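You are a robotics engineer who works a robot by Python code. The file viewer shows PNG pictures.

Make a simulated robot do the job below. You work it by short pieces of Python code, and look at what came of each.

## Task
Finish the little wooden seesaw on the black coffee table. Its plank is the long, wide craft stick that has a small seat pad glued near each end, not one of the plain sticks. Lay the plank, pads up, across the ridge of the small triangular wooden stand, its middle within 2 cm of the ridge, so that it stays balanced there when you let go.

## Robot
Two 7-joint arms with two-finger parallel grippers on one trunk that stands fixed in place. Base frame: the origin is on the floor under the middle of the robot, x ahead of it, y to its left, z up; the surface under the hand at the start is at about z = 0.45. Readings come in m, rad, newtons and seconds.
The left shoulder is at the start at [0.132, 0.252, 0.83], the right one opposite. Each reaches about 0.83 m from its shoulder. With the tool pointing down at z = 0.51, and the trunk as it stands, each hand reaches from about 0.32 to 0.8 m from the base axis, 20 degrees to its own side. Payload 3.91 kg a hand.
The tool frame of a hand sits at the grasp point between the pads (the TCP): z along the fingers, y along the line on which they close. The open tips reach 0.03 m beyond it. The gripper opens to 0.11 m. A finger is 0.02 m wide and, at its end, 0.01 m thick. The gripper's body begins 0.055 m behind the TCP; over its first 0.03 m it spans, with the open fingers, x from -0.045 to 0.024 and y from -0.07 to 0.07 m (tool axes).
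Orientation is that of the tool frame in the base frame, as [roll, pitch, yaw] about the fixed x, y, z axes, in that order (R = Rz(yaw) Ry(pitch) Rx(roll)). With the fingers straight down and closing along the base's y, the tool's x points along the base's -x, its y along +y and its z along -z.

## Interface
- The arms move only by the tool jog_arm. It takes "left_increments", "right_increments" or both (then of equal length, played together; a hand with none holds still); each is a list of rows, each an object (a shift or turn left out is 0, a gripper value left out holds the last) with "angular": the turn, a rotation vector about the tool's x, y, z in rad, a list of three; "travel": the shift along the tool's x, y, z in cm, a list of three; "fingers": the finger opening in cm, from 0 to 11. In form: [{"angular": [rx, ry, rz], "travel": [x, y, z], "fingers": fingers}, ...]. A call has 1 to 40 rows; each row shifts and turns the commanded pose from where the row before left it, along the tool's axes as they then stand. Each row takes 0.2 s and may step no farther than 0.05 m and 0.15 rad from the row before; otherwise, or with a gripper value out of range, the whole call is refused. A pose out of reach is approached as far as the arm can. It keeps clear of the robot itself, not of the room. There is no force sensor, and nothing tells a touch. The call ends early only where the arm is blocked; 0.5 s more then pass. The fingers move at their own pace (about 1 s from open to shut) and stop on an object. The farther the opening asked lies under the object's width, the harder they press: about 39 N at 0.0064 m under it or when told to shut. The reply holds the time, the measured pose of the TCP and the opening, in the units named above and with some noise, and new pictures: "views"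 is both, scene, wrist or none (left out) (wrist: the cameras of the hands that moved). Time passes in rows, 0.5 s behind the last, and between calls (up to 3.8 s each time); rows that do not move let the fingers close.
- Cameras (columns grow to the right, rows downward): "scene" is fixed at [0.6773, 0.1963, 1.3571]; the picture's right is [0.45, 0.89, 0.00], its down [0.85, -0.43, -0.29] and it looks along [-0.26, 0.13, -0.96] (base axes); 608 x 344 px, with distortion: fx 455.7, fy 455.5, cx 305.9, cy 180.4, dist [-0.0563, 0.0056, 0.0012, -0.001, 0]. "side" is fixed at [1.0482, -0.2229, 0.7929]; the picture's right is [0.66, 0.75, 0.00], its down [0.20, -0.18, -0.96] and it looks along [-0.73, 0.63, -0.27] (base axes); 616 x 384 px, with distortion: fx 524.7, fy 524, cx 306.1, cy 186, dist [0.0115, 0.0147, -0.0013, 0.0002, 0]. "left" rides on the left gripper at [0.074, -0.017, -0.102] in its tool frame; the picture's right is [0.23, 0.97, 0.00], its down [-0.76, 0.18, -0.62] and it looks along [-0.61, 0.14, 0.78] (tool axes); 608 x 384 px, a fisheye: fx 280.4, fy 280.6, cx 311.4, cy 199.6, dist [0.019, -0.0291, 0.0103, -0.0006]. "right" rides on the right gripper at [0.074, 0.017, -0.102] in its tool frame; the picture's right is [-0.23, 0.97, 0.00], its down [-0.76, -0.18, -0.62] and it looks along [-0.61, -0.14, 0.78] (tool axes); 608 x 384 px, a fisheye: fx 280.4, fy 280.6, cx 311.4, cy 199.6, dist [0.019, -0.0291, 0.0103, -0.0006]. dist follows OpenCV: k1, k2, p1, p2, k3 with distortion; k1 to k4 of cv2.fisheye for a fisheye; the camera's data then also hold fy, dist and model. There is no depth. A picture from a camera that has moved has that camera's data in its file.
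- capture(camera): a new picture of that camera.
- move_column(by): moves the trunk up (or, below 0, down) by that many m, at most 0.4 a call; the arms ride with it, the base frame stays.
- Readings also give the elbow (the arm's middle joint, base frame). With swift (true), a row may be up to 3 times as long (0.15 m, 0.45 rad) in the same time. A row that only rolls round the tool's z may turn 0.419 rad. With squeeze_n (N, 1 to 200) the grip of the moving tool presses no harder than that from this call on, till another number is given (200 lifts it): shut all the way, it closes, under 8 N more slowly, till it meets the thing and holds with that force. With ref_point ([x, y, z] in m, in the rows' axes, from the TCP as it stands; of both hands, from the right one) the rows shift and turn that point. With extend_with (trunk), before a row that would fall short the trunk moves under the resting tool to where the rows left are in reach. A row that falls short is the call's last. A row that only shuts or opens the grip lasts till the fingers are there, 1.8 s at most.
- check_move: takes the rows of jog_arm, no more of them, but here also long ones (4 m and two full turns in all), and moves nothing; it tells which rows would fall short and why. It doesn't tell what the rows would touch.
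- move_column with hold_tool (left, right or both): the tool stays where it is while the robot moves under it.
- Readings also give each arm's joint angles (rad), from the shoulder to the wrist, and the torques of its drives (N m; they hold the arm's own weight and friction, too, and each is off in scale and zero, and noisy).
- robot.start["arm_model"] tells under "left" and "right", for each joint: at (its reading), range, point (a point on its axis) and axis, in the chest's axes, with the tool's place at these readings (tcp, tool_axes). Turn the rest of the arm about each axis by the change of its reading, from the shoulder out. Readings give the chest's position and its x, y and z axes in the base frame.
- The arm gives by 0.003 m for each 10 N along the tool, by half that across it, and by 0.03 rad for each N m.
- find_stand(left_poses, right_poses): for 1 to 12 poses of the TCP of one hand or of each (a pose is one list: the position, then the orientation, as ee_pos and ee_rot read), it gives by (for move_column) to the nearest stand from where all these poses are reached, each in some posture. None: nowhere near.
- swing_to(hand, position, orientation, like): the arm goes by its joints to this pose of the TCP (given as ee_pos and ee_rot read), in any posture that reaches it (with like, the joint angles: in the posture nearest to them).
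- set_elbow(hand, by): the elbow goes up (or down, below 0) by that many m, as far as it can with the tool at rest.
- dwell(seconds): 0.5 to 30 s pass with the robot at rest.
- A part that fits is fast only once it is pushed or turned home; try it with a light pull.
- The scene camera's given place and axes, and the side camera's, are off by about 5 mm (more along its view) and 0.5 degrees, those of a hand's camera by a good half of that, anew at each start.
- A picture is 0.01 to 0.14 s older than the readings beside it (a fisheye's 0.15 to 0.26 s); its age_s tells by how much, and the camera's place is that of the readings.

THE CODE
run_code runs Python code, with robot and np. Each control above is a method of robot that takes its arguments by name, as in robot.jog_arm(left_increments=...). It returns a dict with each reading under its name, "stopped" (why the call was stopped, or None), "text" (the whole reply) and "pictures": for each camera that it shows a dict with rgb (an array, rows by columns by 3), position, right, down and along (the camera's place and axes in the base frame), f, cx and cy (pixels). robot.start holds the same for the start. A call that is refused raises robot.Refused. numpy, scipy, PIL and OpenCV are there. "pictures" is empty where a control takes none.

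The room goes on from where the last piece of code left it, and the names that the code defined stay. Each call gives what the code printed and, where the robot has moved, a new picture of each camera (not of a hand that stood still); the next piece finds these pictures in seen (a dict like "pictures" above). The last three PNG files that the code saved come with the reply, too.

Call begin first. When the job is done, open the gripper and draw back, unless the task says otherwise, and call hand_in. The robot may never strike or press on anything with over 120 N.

Request:
begin()

```text
The code runs in /workdir/runs/start0.
time: 0.0
left_ee_pos: [0.3471, 0.4039, 0.6805]
left_ee_rot: [-3.141, 0.0, 3.141]
left_opening: 0.1102
left_joint angles: [0.309, 1.29, 0.78, 2.477, 1.642, -1.944, 0.752]
left_joint torques: [3.35, 10.0, 4.55, -0.99, 0.14, -0.19, 0.17]
left_elbow: [0.1177, 0.5777, 0.7563]
right_ee_pos: [0.4927, 0.0352, 0.73]
right_ee_rot: [3.141, -0.001, -3.141]
right_opening: 0.1098
right_joint angles: [2.208, 0.066, -1.138, 1.7, -1.672, 2.005, -1.562]
right_joint torques: [22.74, -0.92, 6.89, 1.4, 0.0, 0.01, -0.01]
right_elbow: [0.464, -0.2462, 0.7936]
trunk travel left (down, up): [-0.1, 0.414]
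chest position: [0.1172, 0.0002, 0.8439]
chest axes: [[0.7084, 0.0, -0.7059], [0.0, 1.0, 0.0], [0.7059, 0.0, 0.7084]]
at 0 s; pictures: scene, right, left, side
```

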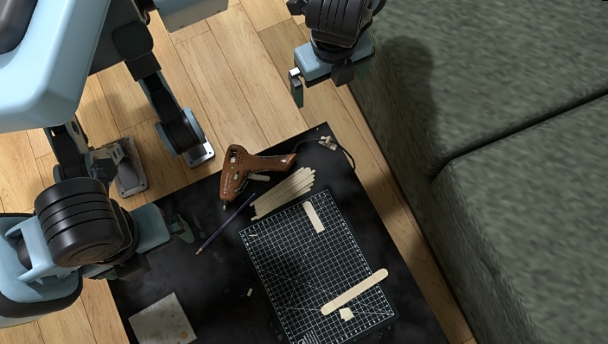

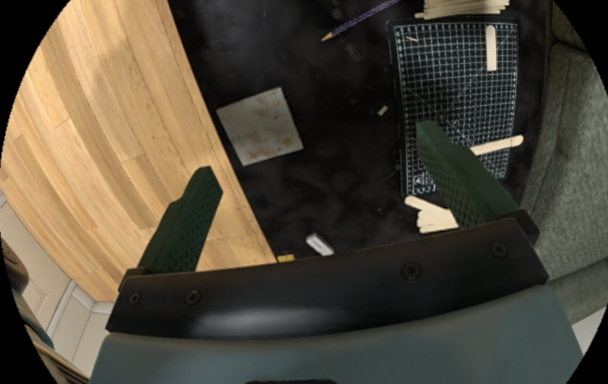

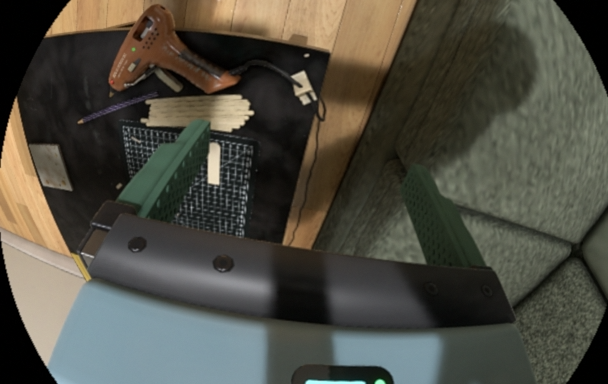

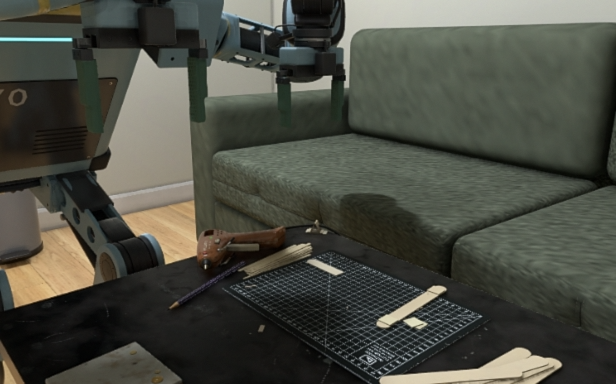

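```python
from PIL import Image
import cv2
P=robot.start['pictures']
for k,v in P.items():
    print(k,{kk:(vv if kk!='rgb' else vv.shape) for kk,vv in v.items()})
print(robot.start['arm_model'])
def crop(img,box,s,name):
    im=Image.fromarray(img).crop(box); im=im.resize((im.width*s,im.height*s),Image.BICUBIC); im.save(name)
crop(P['scene']['rgb'],(220,170,420,344),5,'a.png')
crop(P['side']['rgb'],(290,240,580,384),4,'b.png')
crop(P['right']['rgb'],(370,0,560,250),4,'c.png')
```

```text
scene {'position': array([0.6773, 0.1963, 1.3571]), 'right': array([0.4467, 0.8947, 0.    ]), 'down': array([ 0.855 , -0.4269, -0.2944]), 'along': array([-0.2634,  0.1315, -0.9557]), 'f': 455.7, 'cx': 305.9, 'cy': 180.4, 'fy': 455.5, 'dist': array([-0.0563,  0.0056,  0.0012, -0.001 ,  0.    ]), 'model': 'radial', 'age_s': 0.055, 'rgb': (344, 608, 3)}
right {'position': array([0.4188, 0.0509, 0.8324]), 'right': array([ 0.2264,  0.974 , -0.0015]), 'down': array([ 0.7622, -0.1762,  0.6229]), 'along': array([ 0.6064, -0.1422, -0.7822]), 'f': 280.4, 'cx': 311.4, 'cy': 199.6, 'fy': 280.6, 'dist': array([ 0.019 , -0.0291,  0.0103, -0.0006]), 'model': 'fisheye', 'age_s': 0.181, 'rgb': (384, 608, 3)}
left {'position': array([0.2746, 0.3868, 0.7832]), 'right': array([-2.258e-01,  9.742e-01,  5.000e-04]), 'down': array([0.7632, 0.1766, 0.6216]), 'along': array([ 0.6055,  0.1407, -0.7834]), 'f': 280.4, 'cx': 311.4, 'cy': 199.6, 'fy': 280.6, 'dist': array([ 0.019 , -0.0291,  0.0103, -0.0006]), 'model': 'fisheye', 'age_s': 0.179, 'rgb': (384, 608, 3)}
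side {'position': array([ 1.0482, -0.2229,  0.7929]), 'right': array([0.6559, 0.7548, 0.    ]), 'down': array([ 0.2022, -0.1757, -0.9634]), 'along': array([-0.7272,  0.632 , -0.2679]), 'f': 524.7, 'cx': 306.1, 'cy': 186.0, 'fy': 524.0, 'dist': array([ 0.0115,  0.0147, -0.0013,  0.0002,  0.    ]), 'model': 'radial', 'age_s': 0.097, 'rgb': (384, 616, 3)}
{'left': {'at': [0.30927, 1.29032, 0.78086, 2.47732, 1.64253, -1.94412, 0.75259], 'range': [[-1.15192, 2.96706], [-0.40143, 2.56563], [-2.56563, 2.56563], [0.03491, 2.51327], [-2.86234, 2.86234], [-2.00713, 2.00713], [-3.00197, 3.00197]], 'point': [[0.02, 0.182, 0.0], [0.02, 0.252, 0.0], [0.0284, 0.3479, -0.0263], [0.0622, 0.5776, -0.0619], [0.0969, 0.5374, 0.0261], [0.1436, 0.4045, 0.1802], [0.1824, 0.4045, 0.1413]], 'axis': [[0.0, -1.0, 0.0], [0.9526, 0.0, 0.3043], [-0.0842, -0.9609, 0.2637], [0.8782, -0.1966, -0.436], [-0.2239, 0.6365, -0.738], [-0.4845, -0.7298, -0.4824], [-0.7058, 0.0002, 0.7084]], 'slides': [False, False, False, False, False, False, False], 'tcp': [0.2777, 0.4044, 0.0456], 'tool_axes': [[-0.7084, 0.0003, -0.7058], [0.0004, 1.0, 0.0001], [0.7058, -0.0002, -0.7084]]}, 'right': {'at': [2.20871, 0.06632, -1.13883, 1.6996, -1.67203, 2.00503, -1.56259], 'range': [[-1.15192, 2.96706], [-0.40143, 2.56563], [-2.56563, 2.56563], [0.03491, 2.51327], [-2.86234, 2.86234], [-2.00713, 2.00713], [-3.00197, 3.00197]], 'point': [[0.02, -0.182, 0.0], [0.02, -0.252, 0.0], [0.1, -0.2586, 0.0593], [0.2807, -0.2469, 0.2089], [0.2741, -0.1562, 0.2568], [0.211, 0.0333, 0.318], [0.2498, 0.0333, 0.279]], 'axis': [[0.0, -1.0, 0.0], [0.5955, 0.0, -0.8034], [0.8016, -0.0663, 0.5942], [-0.5631, -0.4177, 0.713], [-0.3023, 0.9071, 0.2928], [-0.7083, -0.0082, -0.7059], [0.7059, 0.0001, -0.7083]], 'slides': [False, False, False, False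, False, False, False], 'tcp': [0.3451, 0.0333, 0.1834], 'tool_axes': [[-0.7083, 0.0001, -0.7059], [0.0, 1.0, 0.0001], [0.7059, 0.0001, -0.7083]]}}
at 0 s; pictures: a.png, b.png, c.png
```

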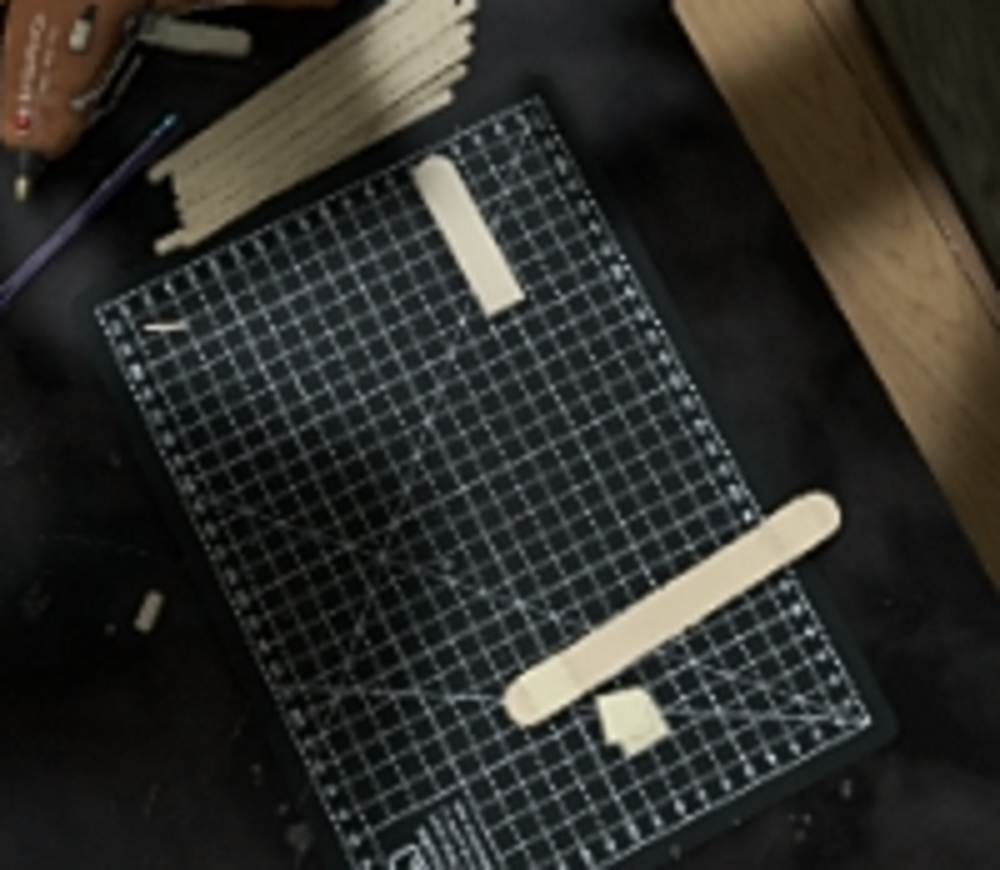

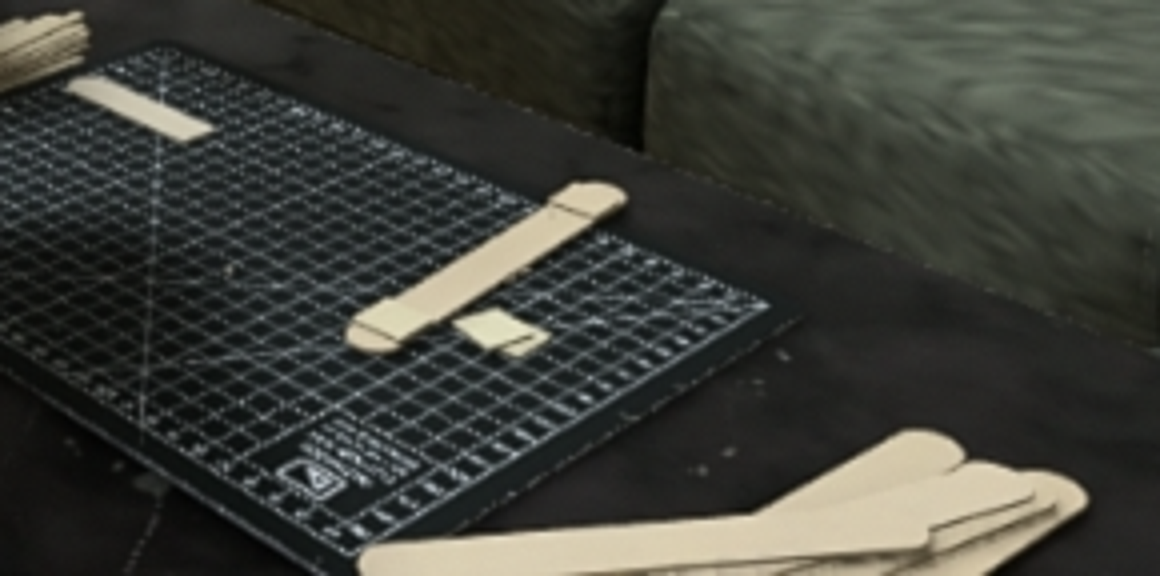

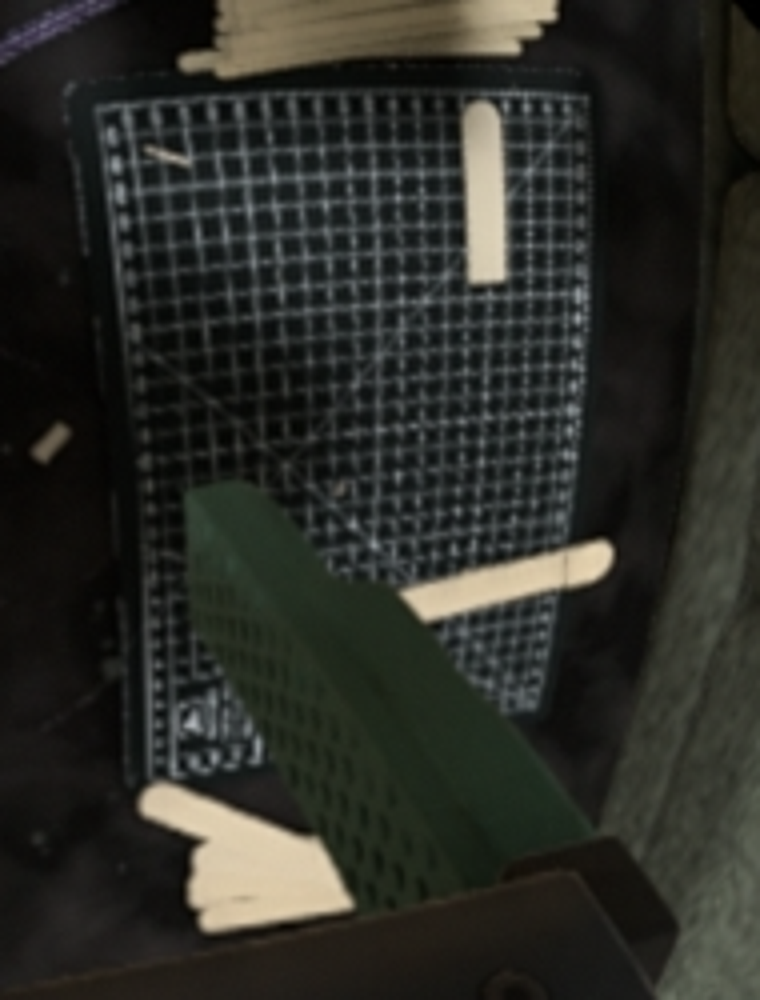

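```python
from scipy.spatial.transform import Rotation as Rot
def Kof(c): return np.array([[c['f'],0,c['cx']],[0,c['fy'],c['cy']],[0,0,1.]])
def Rc(c): return np.array([c['right'],c['down'],c['along']],float).T
def ray(c,uv):
    p=np.array([[uv]],float)
    if c['model']=='fisheye': n=cv2.fisheye.undistortPoints(p,Kof(c),np.array(c['dist'],float).reshape(4,1))
    else: n=cv2.undistortPoints(p,Kof(c),np.array(c['dist'],float))
    d=Rc(c)@np.array([n[0,0,0],n[0,0,1],1.]); return np.array(c['position'],float),d/np.linalg.norm(d)
def onz(c,uv,z):
    o,d=ray(c,uv); return o+d*(z-o[2])/d[2]
def proj(c,X):
    X=np.atleast_2d(np.array(X,float)); Y=(X-c['position'])@Rc(c)
    if c['model']=='fisheye':
        r=np.hypot(Y[:,0],Y[:,1]); th=np.arctan2(r,Y[:,2]); k=c['dist']
        td=th*(1+k[0]*th**2+k[1]*th**4+k[2]*th**6+k[3]*th**8); s=td/np.maximum(r,1e-9)
        return np.stack([c['f']*Y[:,0]*s+c['cx'],c['fy']*Y[:,1]*s+c['cy']],1)
    u,_=cv2.projectPoints(Y.reshape(-1,1,3),np.zeros(3),np.zeros(3),Kof(c),np.array(c['dist'],float)); return u.reshape(-1,2)
def tri(obs):
    A=np.zeros((3,3));b=np.zeros(3);rs=[]
    for c,uv in obs:
        o,d=ray(c,uv);M=np.eye(3)-np.outer(d,d);A+=M;b+=M@o;rs.append((o,M))
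    X=np.linalg.solve(A,b); return X,[round(float(np.linalg.norm(M@(X-o))),4) for o,M in rs]
np.set_printoptions(precision=4,suppress=True)
sc=lambda x,y:(220+x/5-0.4,170+y/5-0.4)
sd=lambda x,y:(290+x/4-0.4,240+y/4-0.4)
rr=lambda x,y:(370+x/4-0.4,y/4-0.4)
print('end1',tri([(P['scene'],sc(507,712)),(P['side'],sd(358,346))]))
print('end2',tri([(P['scene'],sc(838,505)),(P['side'],sd(615,186)),(P['right'],rr(614,556))]))
print('scrap',tri([(P['scene'],sc(632,715)),(P['side'],sd(498,328))]))
print('matcorner',tri([(P['scene'],sc(870,720)),(P['side'],sd(770,305)),(P['right'],rr(540,708))]))
print('matcorner2',tri([(P['scene'],sc(540,97)),(P['side'],sd(160,45)),(P['right'],rr(588,96))]))
print('cut',tri([(P['scene'],sc(523,297)),(P['side'],sd(213,129)),(P['right'],rr(506,281))]))
crop(P['side']['rgb'],(360,270,460,345),10,'b.png')
crop(P['scene']['rgb'],(310,255,400,330),10,'a.png')
```

```text
end1 (array([0.674 , 0.2265, 0.4526]), [0.0037, 0.0037])
end2 (array([0.6615, 0.3798, 0.4538]), [0.0039, 0.0046, 0.0026])
scrap (array([0.6959, 0.2685, 0.4525]), [0.0044, 0.0044])
matcorner (array([0.7401, 0.3514, 0.4516]), [0.0022, 0.0048, 0.0034])
matcorner2 (array([0.4589, 0.3501, 0.452 ]), [0.0062, 0.0064, 0.0029])
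cut (array([0.5323, 0.3065, 0.4529]), [0.004, 0.0052, 0.0029])
at 0 s; pictures: b.png, a.png
```

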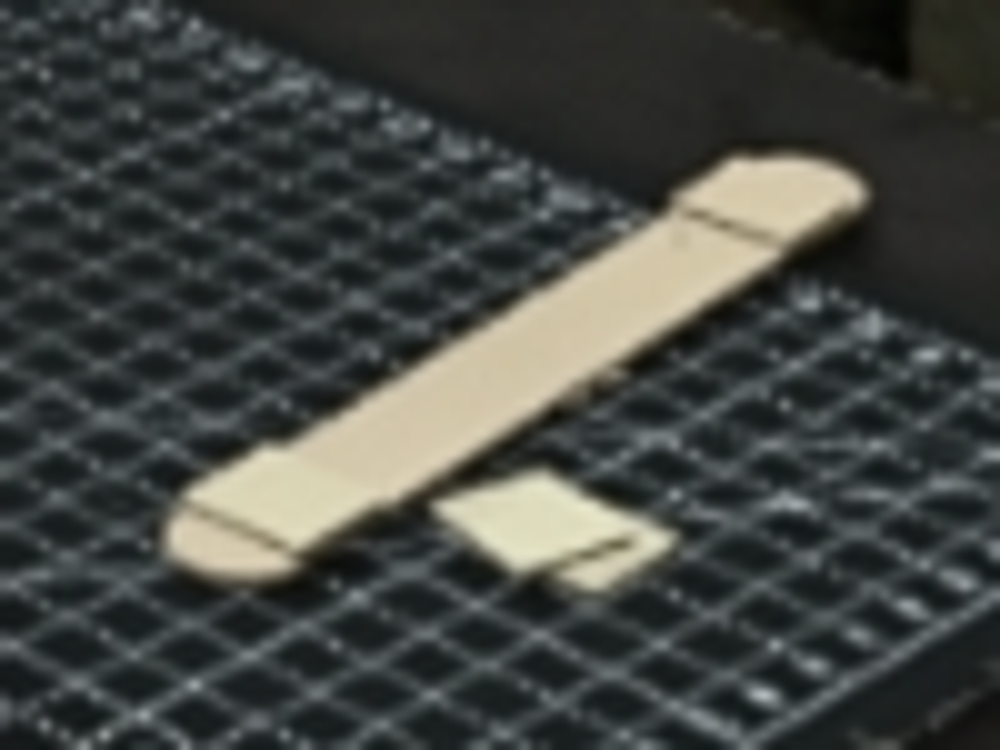

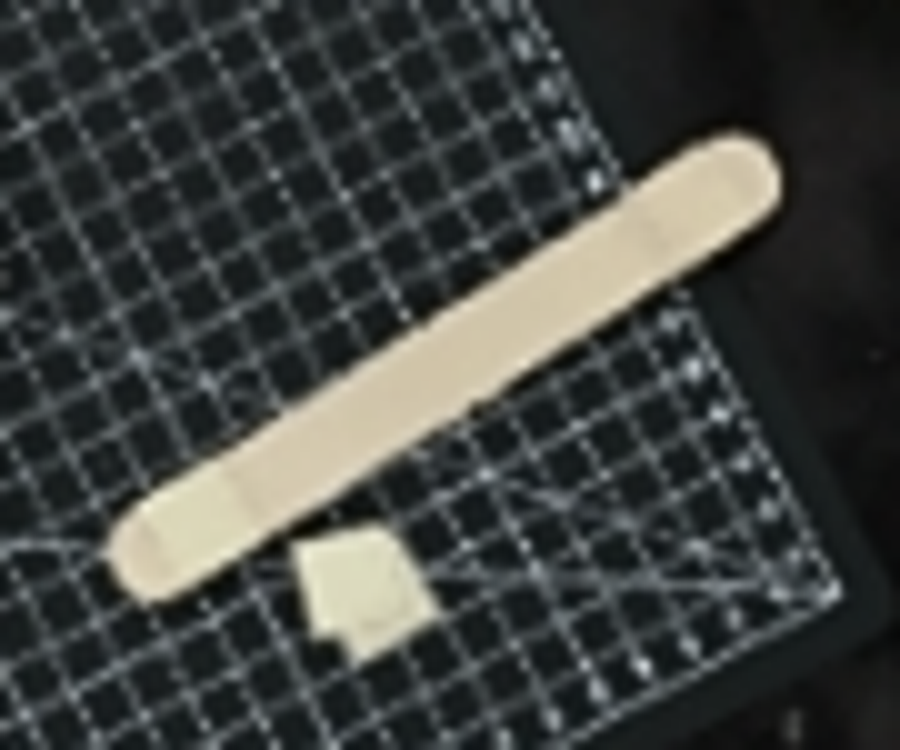

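```python
crop(P['side']['rgb'],(0,200,616,384),3,'b.png')
crop(P['scene']['rgb'],(90,110,490,344),4,'a.png')
crop(P['right']['rgb'],(160,0,560,290),4,'c.png')
```

```text
at 0 s; pictures: b.png, a.png, c.png
```

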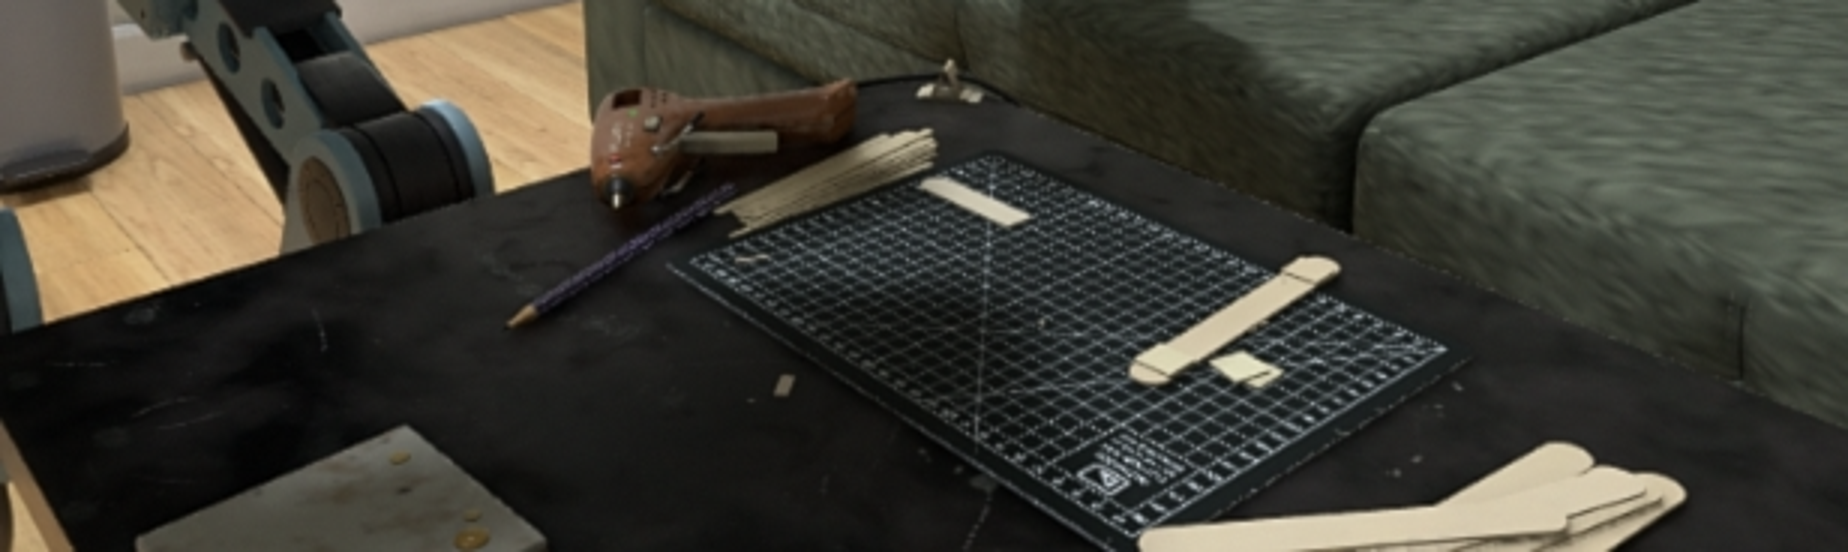

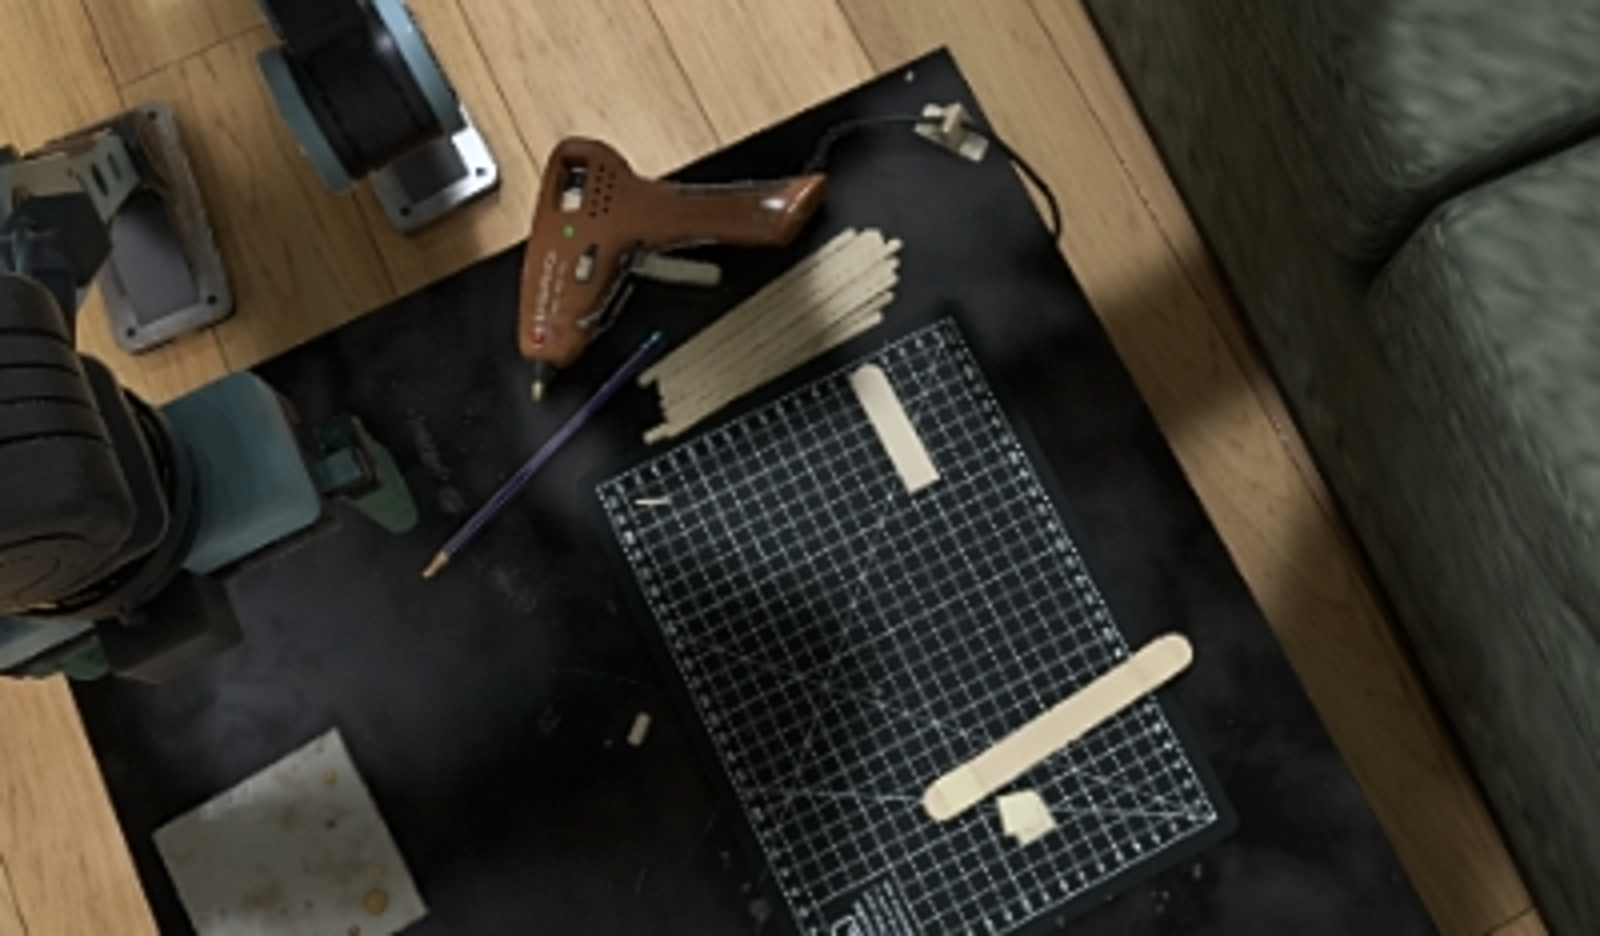

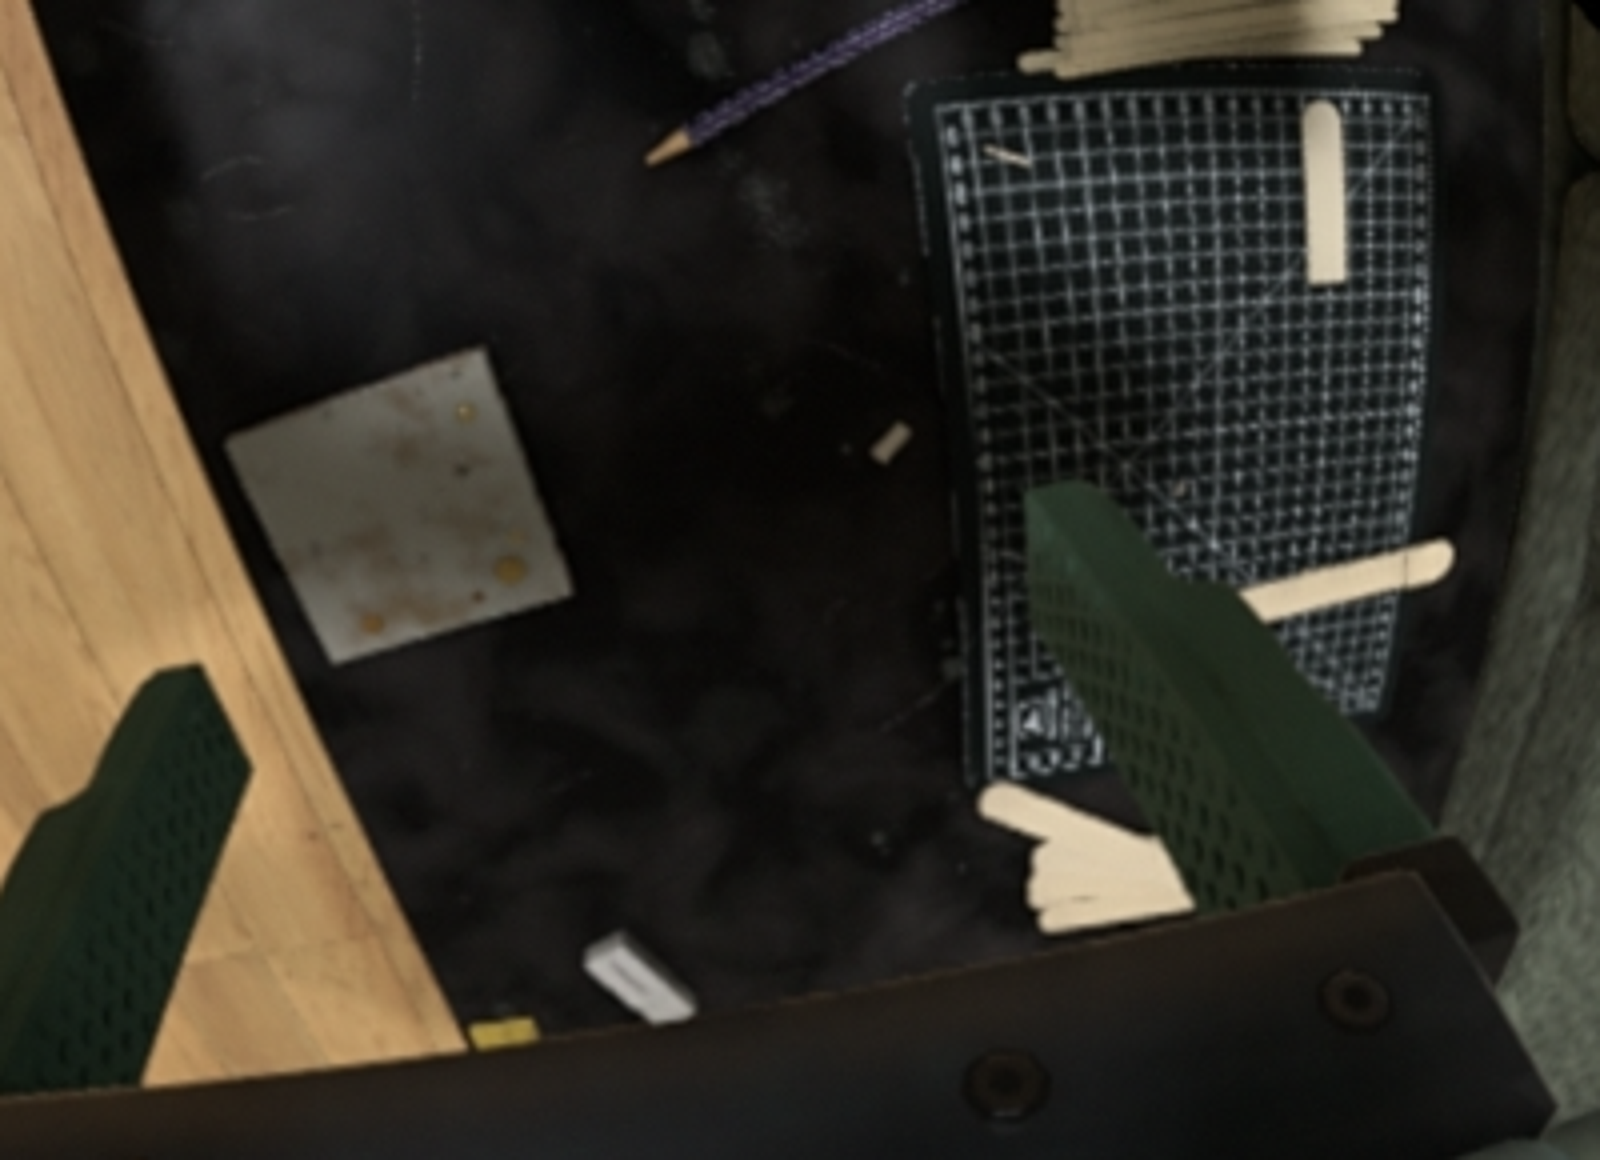

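```python
crop(P['side']['rgb'],(295,210,345,245),16,'b.png')
crop(P['scene']['rgb'],(305,120,365,175),14,'a.png')
crop(P['left']['rgb'],(260,40,350,130),10,'c.png')
print(onz(P['scene'],(328,143),0.455),onz(P['left'],(304,88),0.455))
```

```text
[0.3752 0.3997 0.455 ] [0.3664 0.3992 0.455 ]
at 0 s; pictures: b.png, a.png, c.png
```

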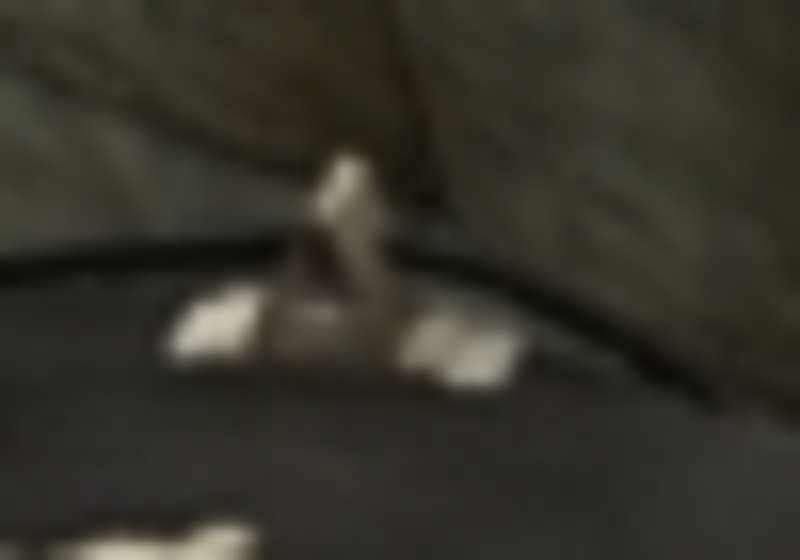

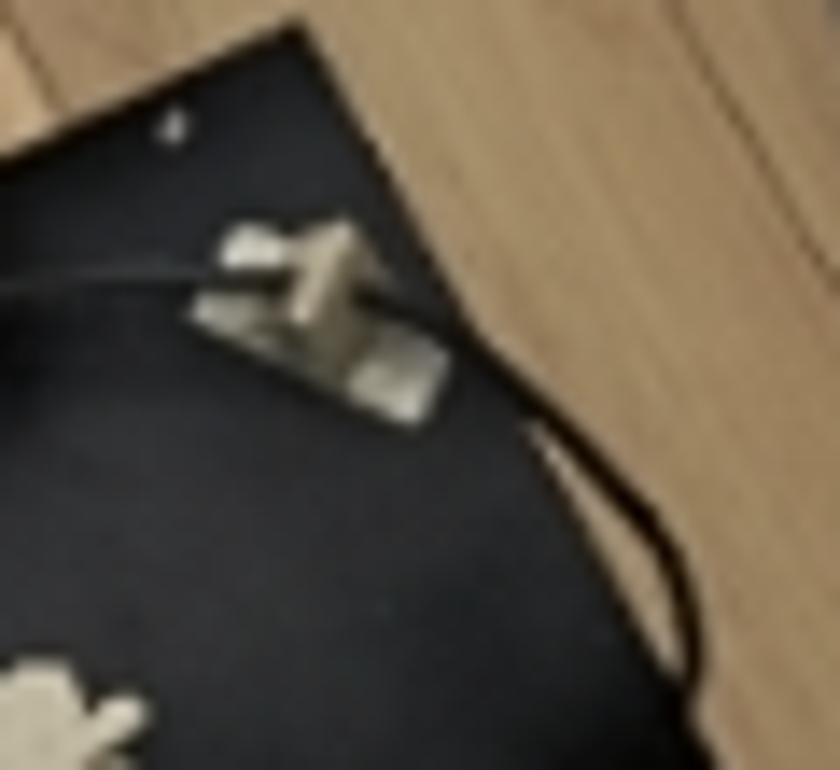

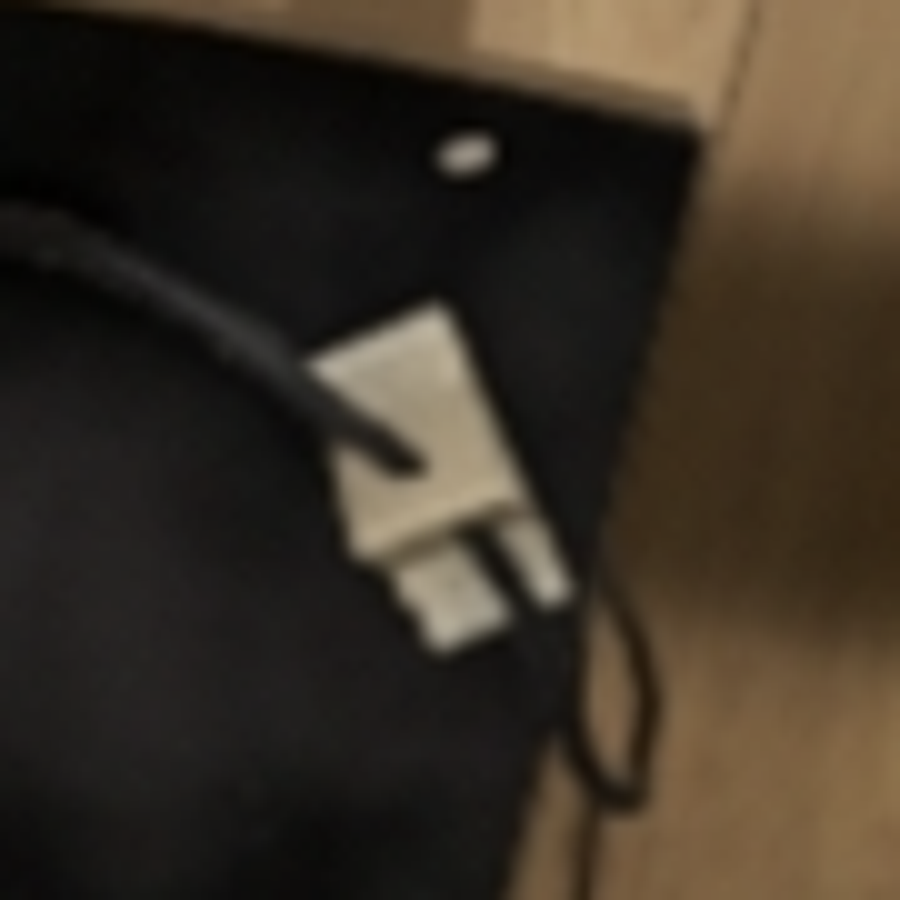

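```python
import pickle
state={'r':robot.start}
def Rof(e): return Rot.from_euler('xyz',e).as_matrix()
def pose(h,r=None):
    r=r or state['r']; return np.array(r[h+'_ee_pos'],float),Rof(r[h+'_ee_rot'])
def Rdown(yaw,pitch=0.0,roll=0.0):
    # yaw 0: tool x = -x base ; pitch about tool y, roll about tool x
    return Rot.from_euler('z',yaw,degrees=True).as_matrix()@np.diag([-1.,1,-1])@Rot.from_euler('y',pitch,degrees=True).as_matrix()@Rot.from_euler('x',roll,degrees=True).as_matrix()
def mkrows(p0,R0,p1,R1,step=0.02,astep=0.1,fingers=None):
    rv=Rot.from_matrix(R0.T@R1).as_rotvec()
    n=int(max(1,np.ceil(np.linalg.norm(p1-p0)/step),np.ceil(np.linalg.norm(rv)/astep)))
    rows=[];R=R0.copy();dR=Rot.from_rotvec(rv/n).as_matrix()
    for i in range(n):
        row={'angular':[float(a) for a in rv/n],'travel':[float(a) for a in 100*R.T@((p1-p0)/n)]}
        if fingers is not None: row['fingers']=float(fingers)
        rows.append(row);R=R@dR
    return rows
def show(h,r=None):
    r=r or state['r']
    print(h,'pos',np.array(r[h+'_ee_pos']),'rot',np.array(r[h+'_ee_rot']),'open',r[h+'_opening'],'q',np.array(r[h+'_joint angles']),'elb',np.array(r[h+'_elbow']),'stopped',r.get('stopped'))
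def go(h,p,R=None,step=0.02,astep=0.1,fingers=None,check=False,quiet=False,**kw):
    p0,R0=pose(h); R=R0 if R is None else R
    rows=mkrows(p0,R0,np.array(p,float),R,step,astep,fingers)
    if check:
        print(robot.check_move(**{h+'_increments':rows})['text']); return
    for i in range(0,len(rows),40):
        r=robot.jog_arm(**{h+'_increments':rows[i:i+40]},**kw); state['r']=r
        if r['stopped']: print(r['text']); break
    if not quiet: show(h)
    return r
def snap(cam):
    r=robot.capture(camera=cam); return r['pictures'][cam]
print(list(robot.start.keys()))
go('left',[0.36,0.40,0.55],Rdown(0),check=True)
go('left',[0.36,0.40,0.55],Rdown(35),check=True)
go('left',[0.36,0.40,0.55],Rdown(-55),check=True)
```

```text
['stopped', 'text', 'time', 'left_ee_pos', 'left_ee_rot', 'left_opening', 'left_joint angles', 'left_joint torques', 'left_elbow', 'right_ee_pos', 'right_ee_rot', 'right_opening', 'right_joint angles', 'right_joint torques', 'right_elbow', 'trunk travel left (down, up)', 'chest position', 'chest axes', 'pictures', 'arm_model']
every row is in reach
every row is in reach
every row is in reach
at 0 s; pictures: scene, side
```

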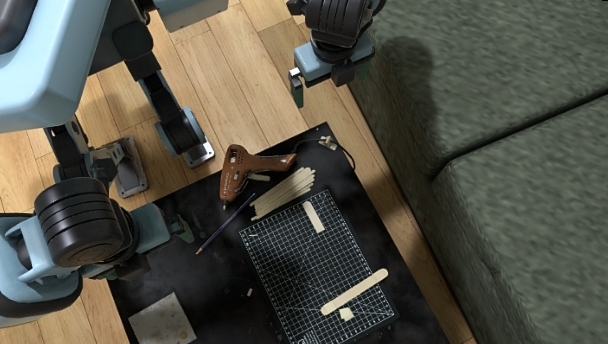

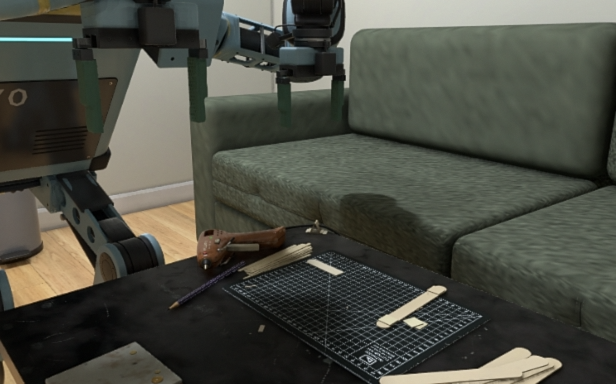

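```python
print('seat split',tri([(P['scene'],(447,163)),(P['side'],(458,238)),(P['left'],(398,152))]))
def ony(c,uv,y):
    o,d=ray(c,uv); return o+d*(y-o[1])/d[1]
for y in (0.5,0.53,0.56):
    print(y,ony(P['side'],(207,100),y),ony(P['side'],(213,152),y),ony(P['side'],(196,100),y))
print(onz(P['scene'],(326,121),0.45),onz(P['scene'],(447,343),0.45))
crop(P['side']['rgb'],(150,0,400,250),4,'b.png')
crop(P['scene']['rgb'],(280,0,520,200),4,'a.png')
```

```text
seat split (array([0.4972, 0.6212, 0.3876]), [0.0228, 0.0373, 0.0554])
0.5 [-0.1847  0.5     0.6394] [-0.1672  0.5     0.5014] [-0.2432  0.5     0.6346]
0.53 [-0.2358  0.53    0.6331] [-0.2176  0.53    0.4893] [-0.2967  0.53    0.628 ]
0.56 [-0.287   0.56    0.6267] [-0.268   0.56    0.4772] [-0.3503  0.56    0.6214]
[0.3259 0.4206 0.45  ] [0.8358 0.4167 0.45  ]
at 0 s; pictures: b.png, a.png
```

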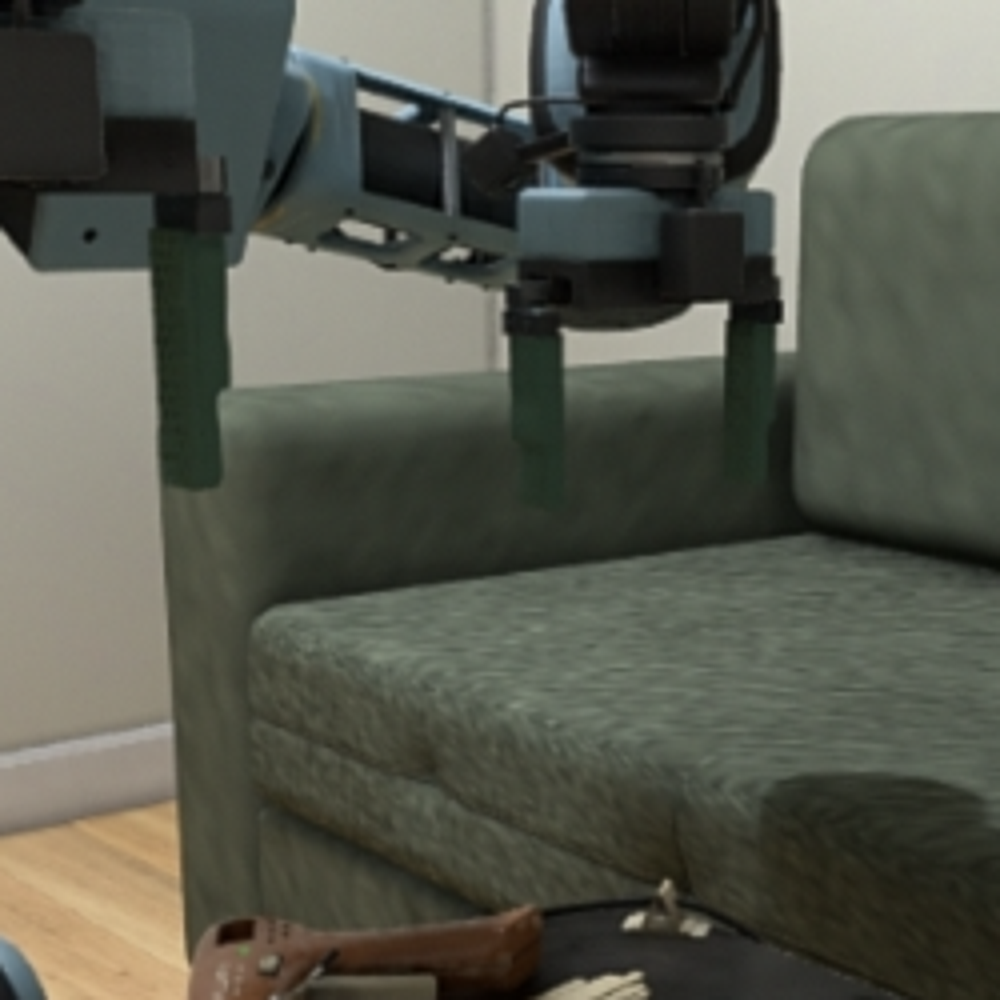

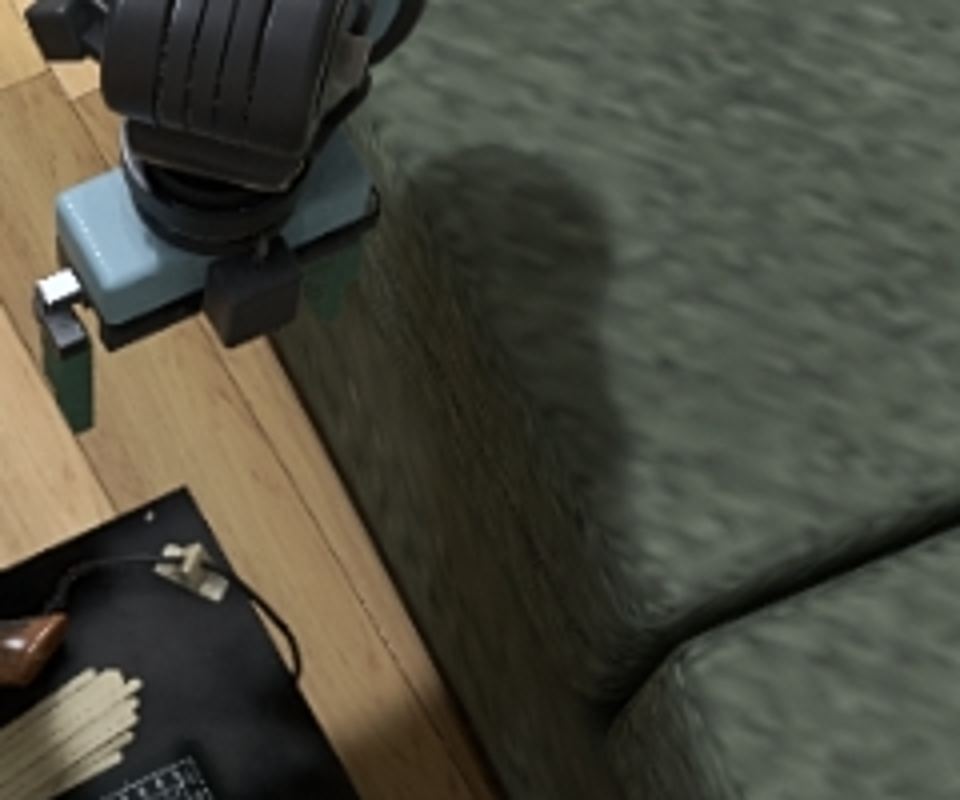

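```python
go('left',[0.36,0.40,0.555],Rdown(0))
robot.dwell(seconds=0.5)
S1=snap('left')
u=proj(S1,[0.37,0.4,0.465])[0];print(u)
def zoom(c,X,w,s,name,h=None):
    u=proj(c,X)[0];h=h or w;x0=int(u[0]-w/2);y0=int(u[1]-h/2);crop(c['rgb'],(x0,y0,x0+w,y0+h),s,name);print(name,'origin',x0,y0,'scale',s)
    return lambda x,y:(x0+(x+0.5)/s-0.5,y0+(y+0.5)/s-0.5)
z1=zoom(S1,[0.37,0.4,0.465],120,8,'a.png')
```

```text
left pos [0.3601 0.3994 0.5529] rot [-3.141 -0.002  3.141] open 0.1102 q [ 0.087  1.316  0.463  2.41   1.257 -1.555  0.7  ] elb [0.1045 0.5783 0.7574] stopped None
[307.7102 128.4957]
a.png origin 247 68 scale 8
at 2 s; pictures: scene, left, side, a.png
```

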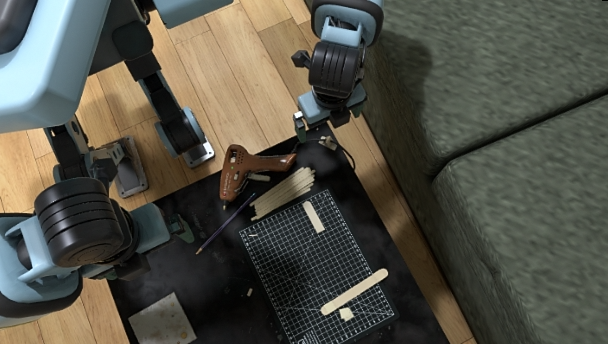

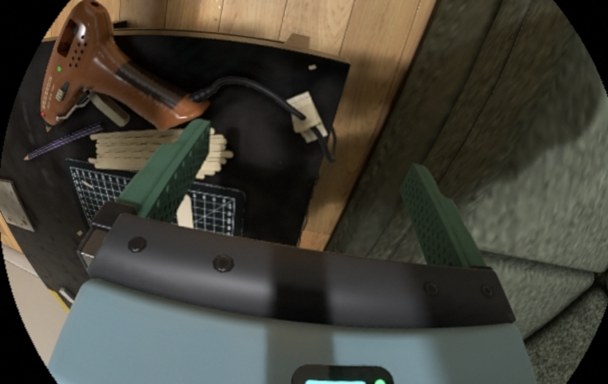

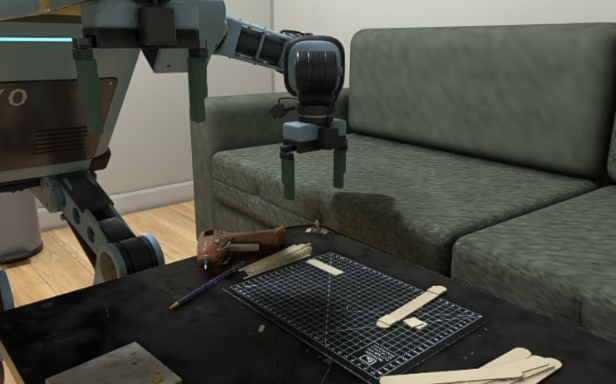

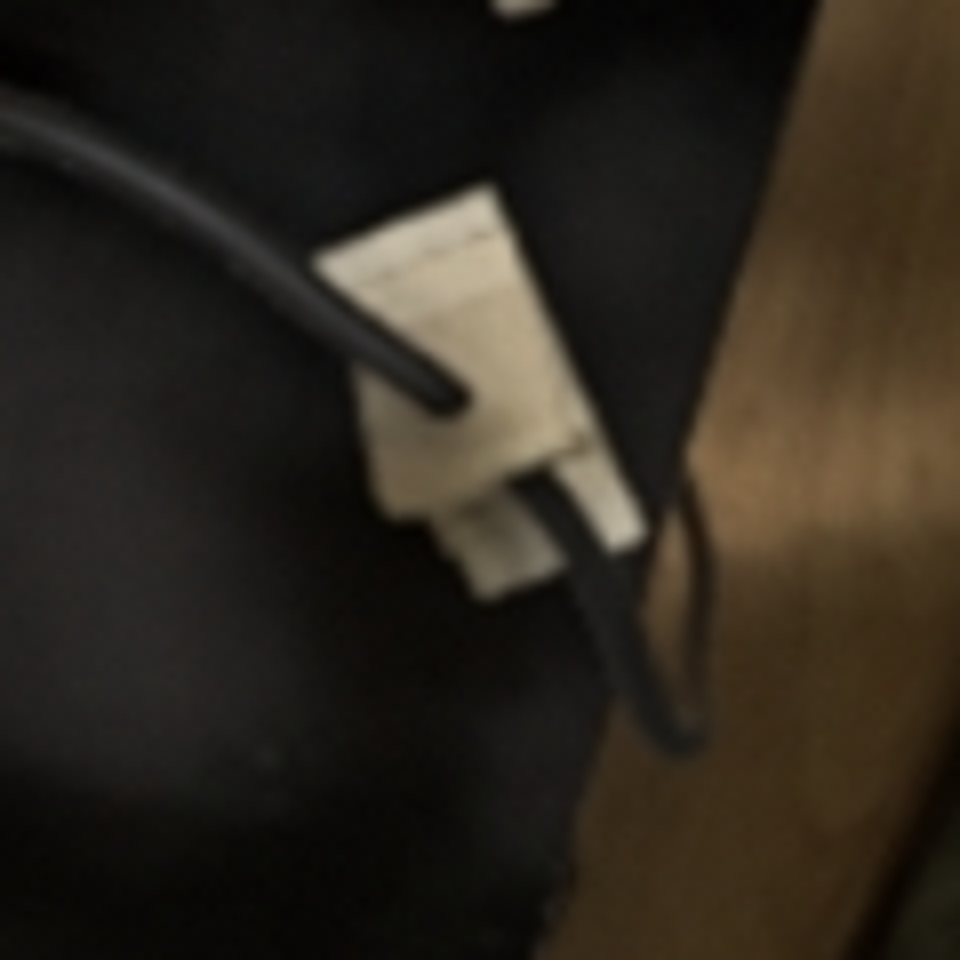

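```python
sc2=lambda x,y:(305+(x+.5)/14-.5,120+(y+.5)/14-.5)
lf2=lambda x,y:(260+(x+.5)/10-.5,40+(y+.5)/10-.5)
sd2=lambda x,y:(295+(x+.5)/16-.5,210+(y+.5)/16-.5)
print('ridgeA',tri([(P['scene'],sc2(303,320)),(S1,z1(388,518)),(P['left'],lf2(358,560)),(P['side'],sd2(330,205))]))
print('ridgeB',tri([(P['scene'],sc2(345,222)),(S1,z1(585,437)),(P['left'],lf2(520,497)),(P['side'],sd2(350,162))]))
for uv in [(310,263),(490,182),(648,537),(485,603)]: print(onz(S1,z1(*uv),0.452))
go('left',[0.375,0.39,0.555],Rdown(-52),check=True)
```

```text
ridgeA (array([0.3735, 0.3911, 0.4691]), [0.0043, 0.0004, 0.0001, 0.0042])
ridgeB (array([0.3618, 0.406 , 0.4679]), [0.0035, 0.0011, 0.0015, 0.0051])
[0.3563 0.3794 0.452 ]
[0.3448 0.3942 0.452 ]
[0.3773 0.4179 0.452 ]
[0.3884 0.4036 0.452 ]
every row is in reach
at 2 s; pictures: scene, side
```

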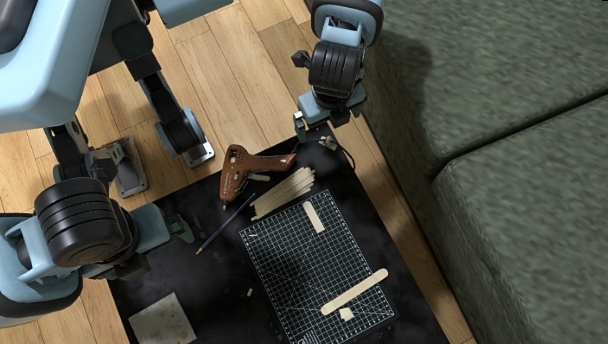

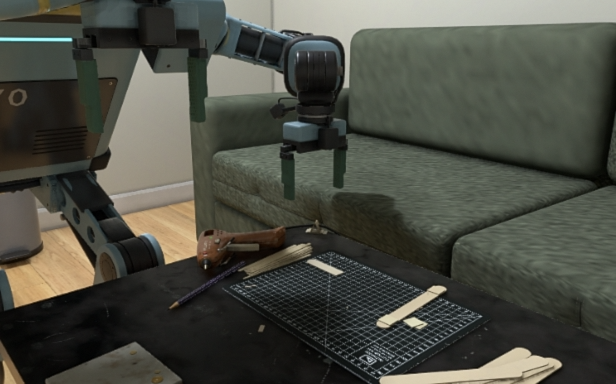

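```python
ridge=np.array([0.3675,0.3985,0.470])
R=Rdown(-53)
go('left',ridge+R[:,1]*0.017+np.array([0,0,0.085]),R)
go('left',ridge+R[:,1]*0.017+R[:,0]*0.0+np.array([0,0,0.05]),R)
robot.dwell(seconds=0.5)
S2=snap('left'); z2=zoom(S2,ridge-[0,0,.008],110,9,'a.png')
go('left',ridge+R[:,1]*0.017+R[:,0]*0.055+np.array([0,0,0.045]),R)
robot.dwell(seconds=0.5)
S3=snap('left'); z3=zoom(S3,ridge-[0,0,.008],110,9,'b.png')
```

```text
left pos [0.3807 0.408  0.5578] rot [3.14  0.008 2.213] open 0.1102 q [ 0.075  1.408  0.469  2.344  1.311 -1.477 -0.234] elb [0.1269 0.5844 0.7808] stopped None
left pos [0.3788 0.4087 0.5195] rot [ 3.138 -0.009  2.217] open 0.1102 q [ 0.044  1.503  0.321  2.304  1.239 -1.307 -0.18 ] elb [0.1426 0.5838 0.8012] stopped None
a.png origin 231 76 scale 9
left pos [0.3495 0.4545 0.5138] rot [-3.139  0.003  2.217] open 0.1102 q [-0.07   1.173  0.574  2.278  1.175 -1.504 -0.468] elb [0.063  0.565  0.7361] stopped None
b.png origin 212 144 scale 9
at 8 s; pictures: scene, left, side, a.png, b.png
```

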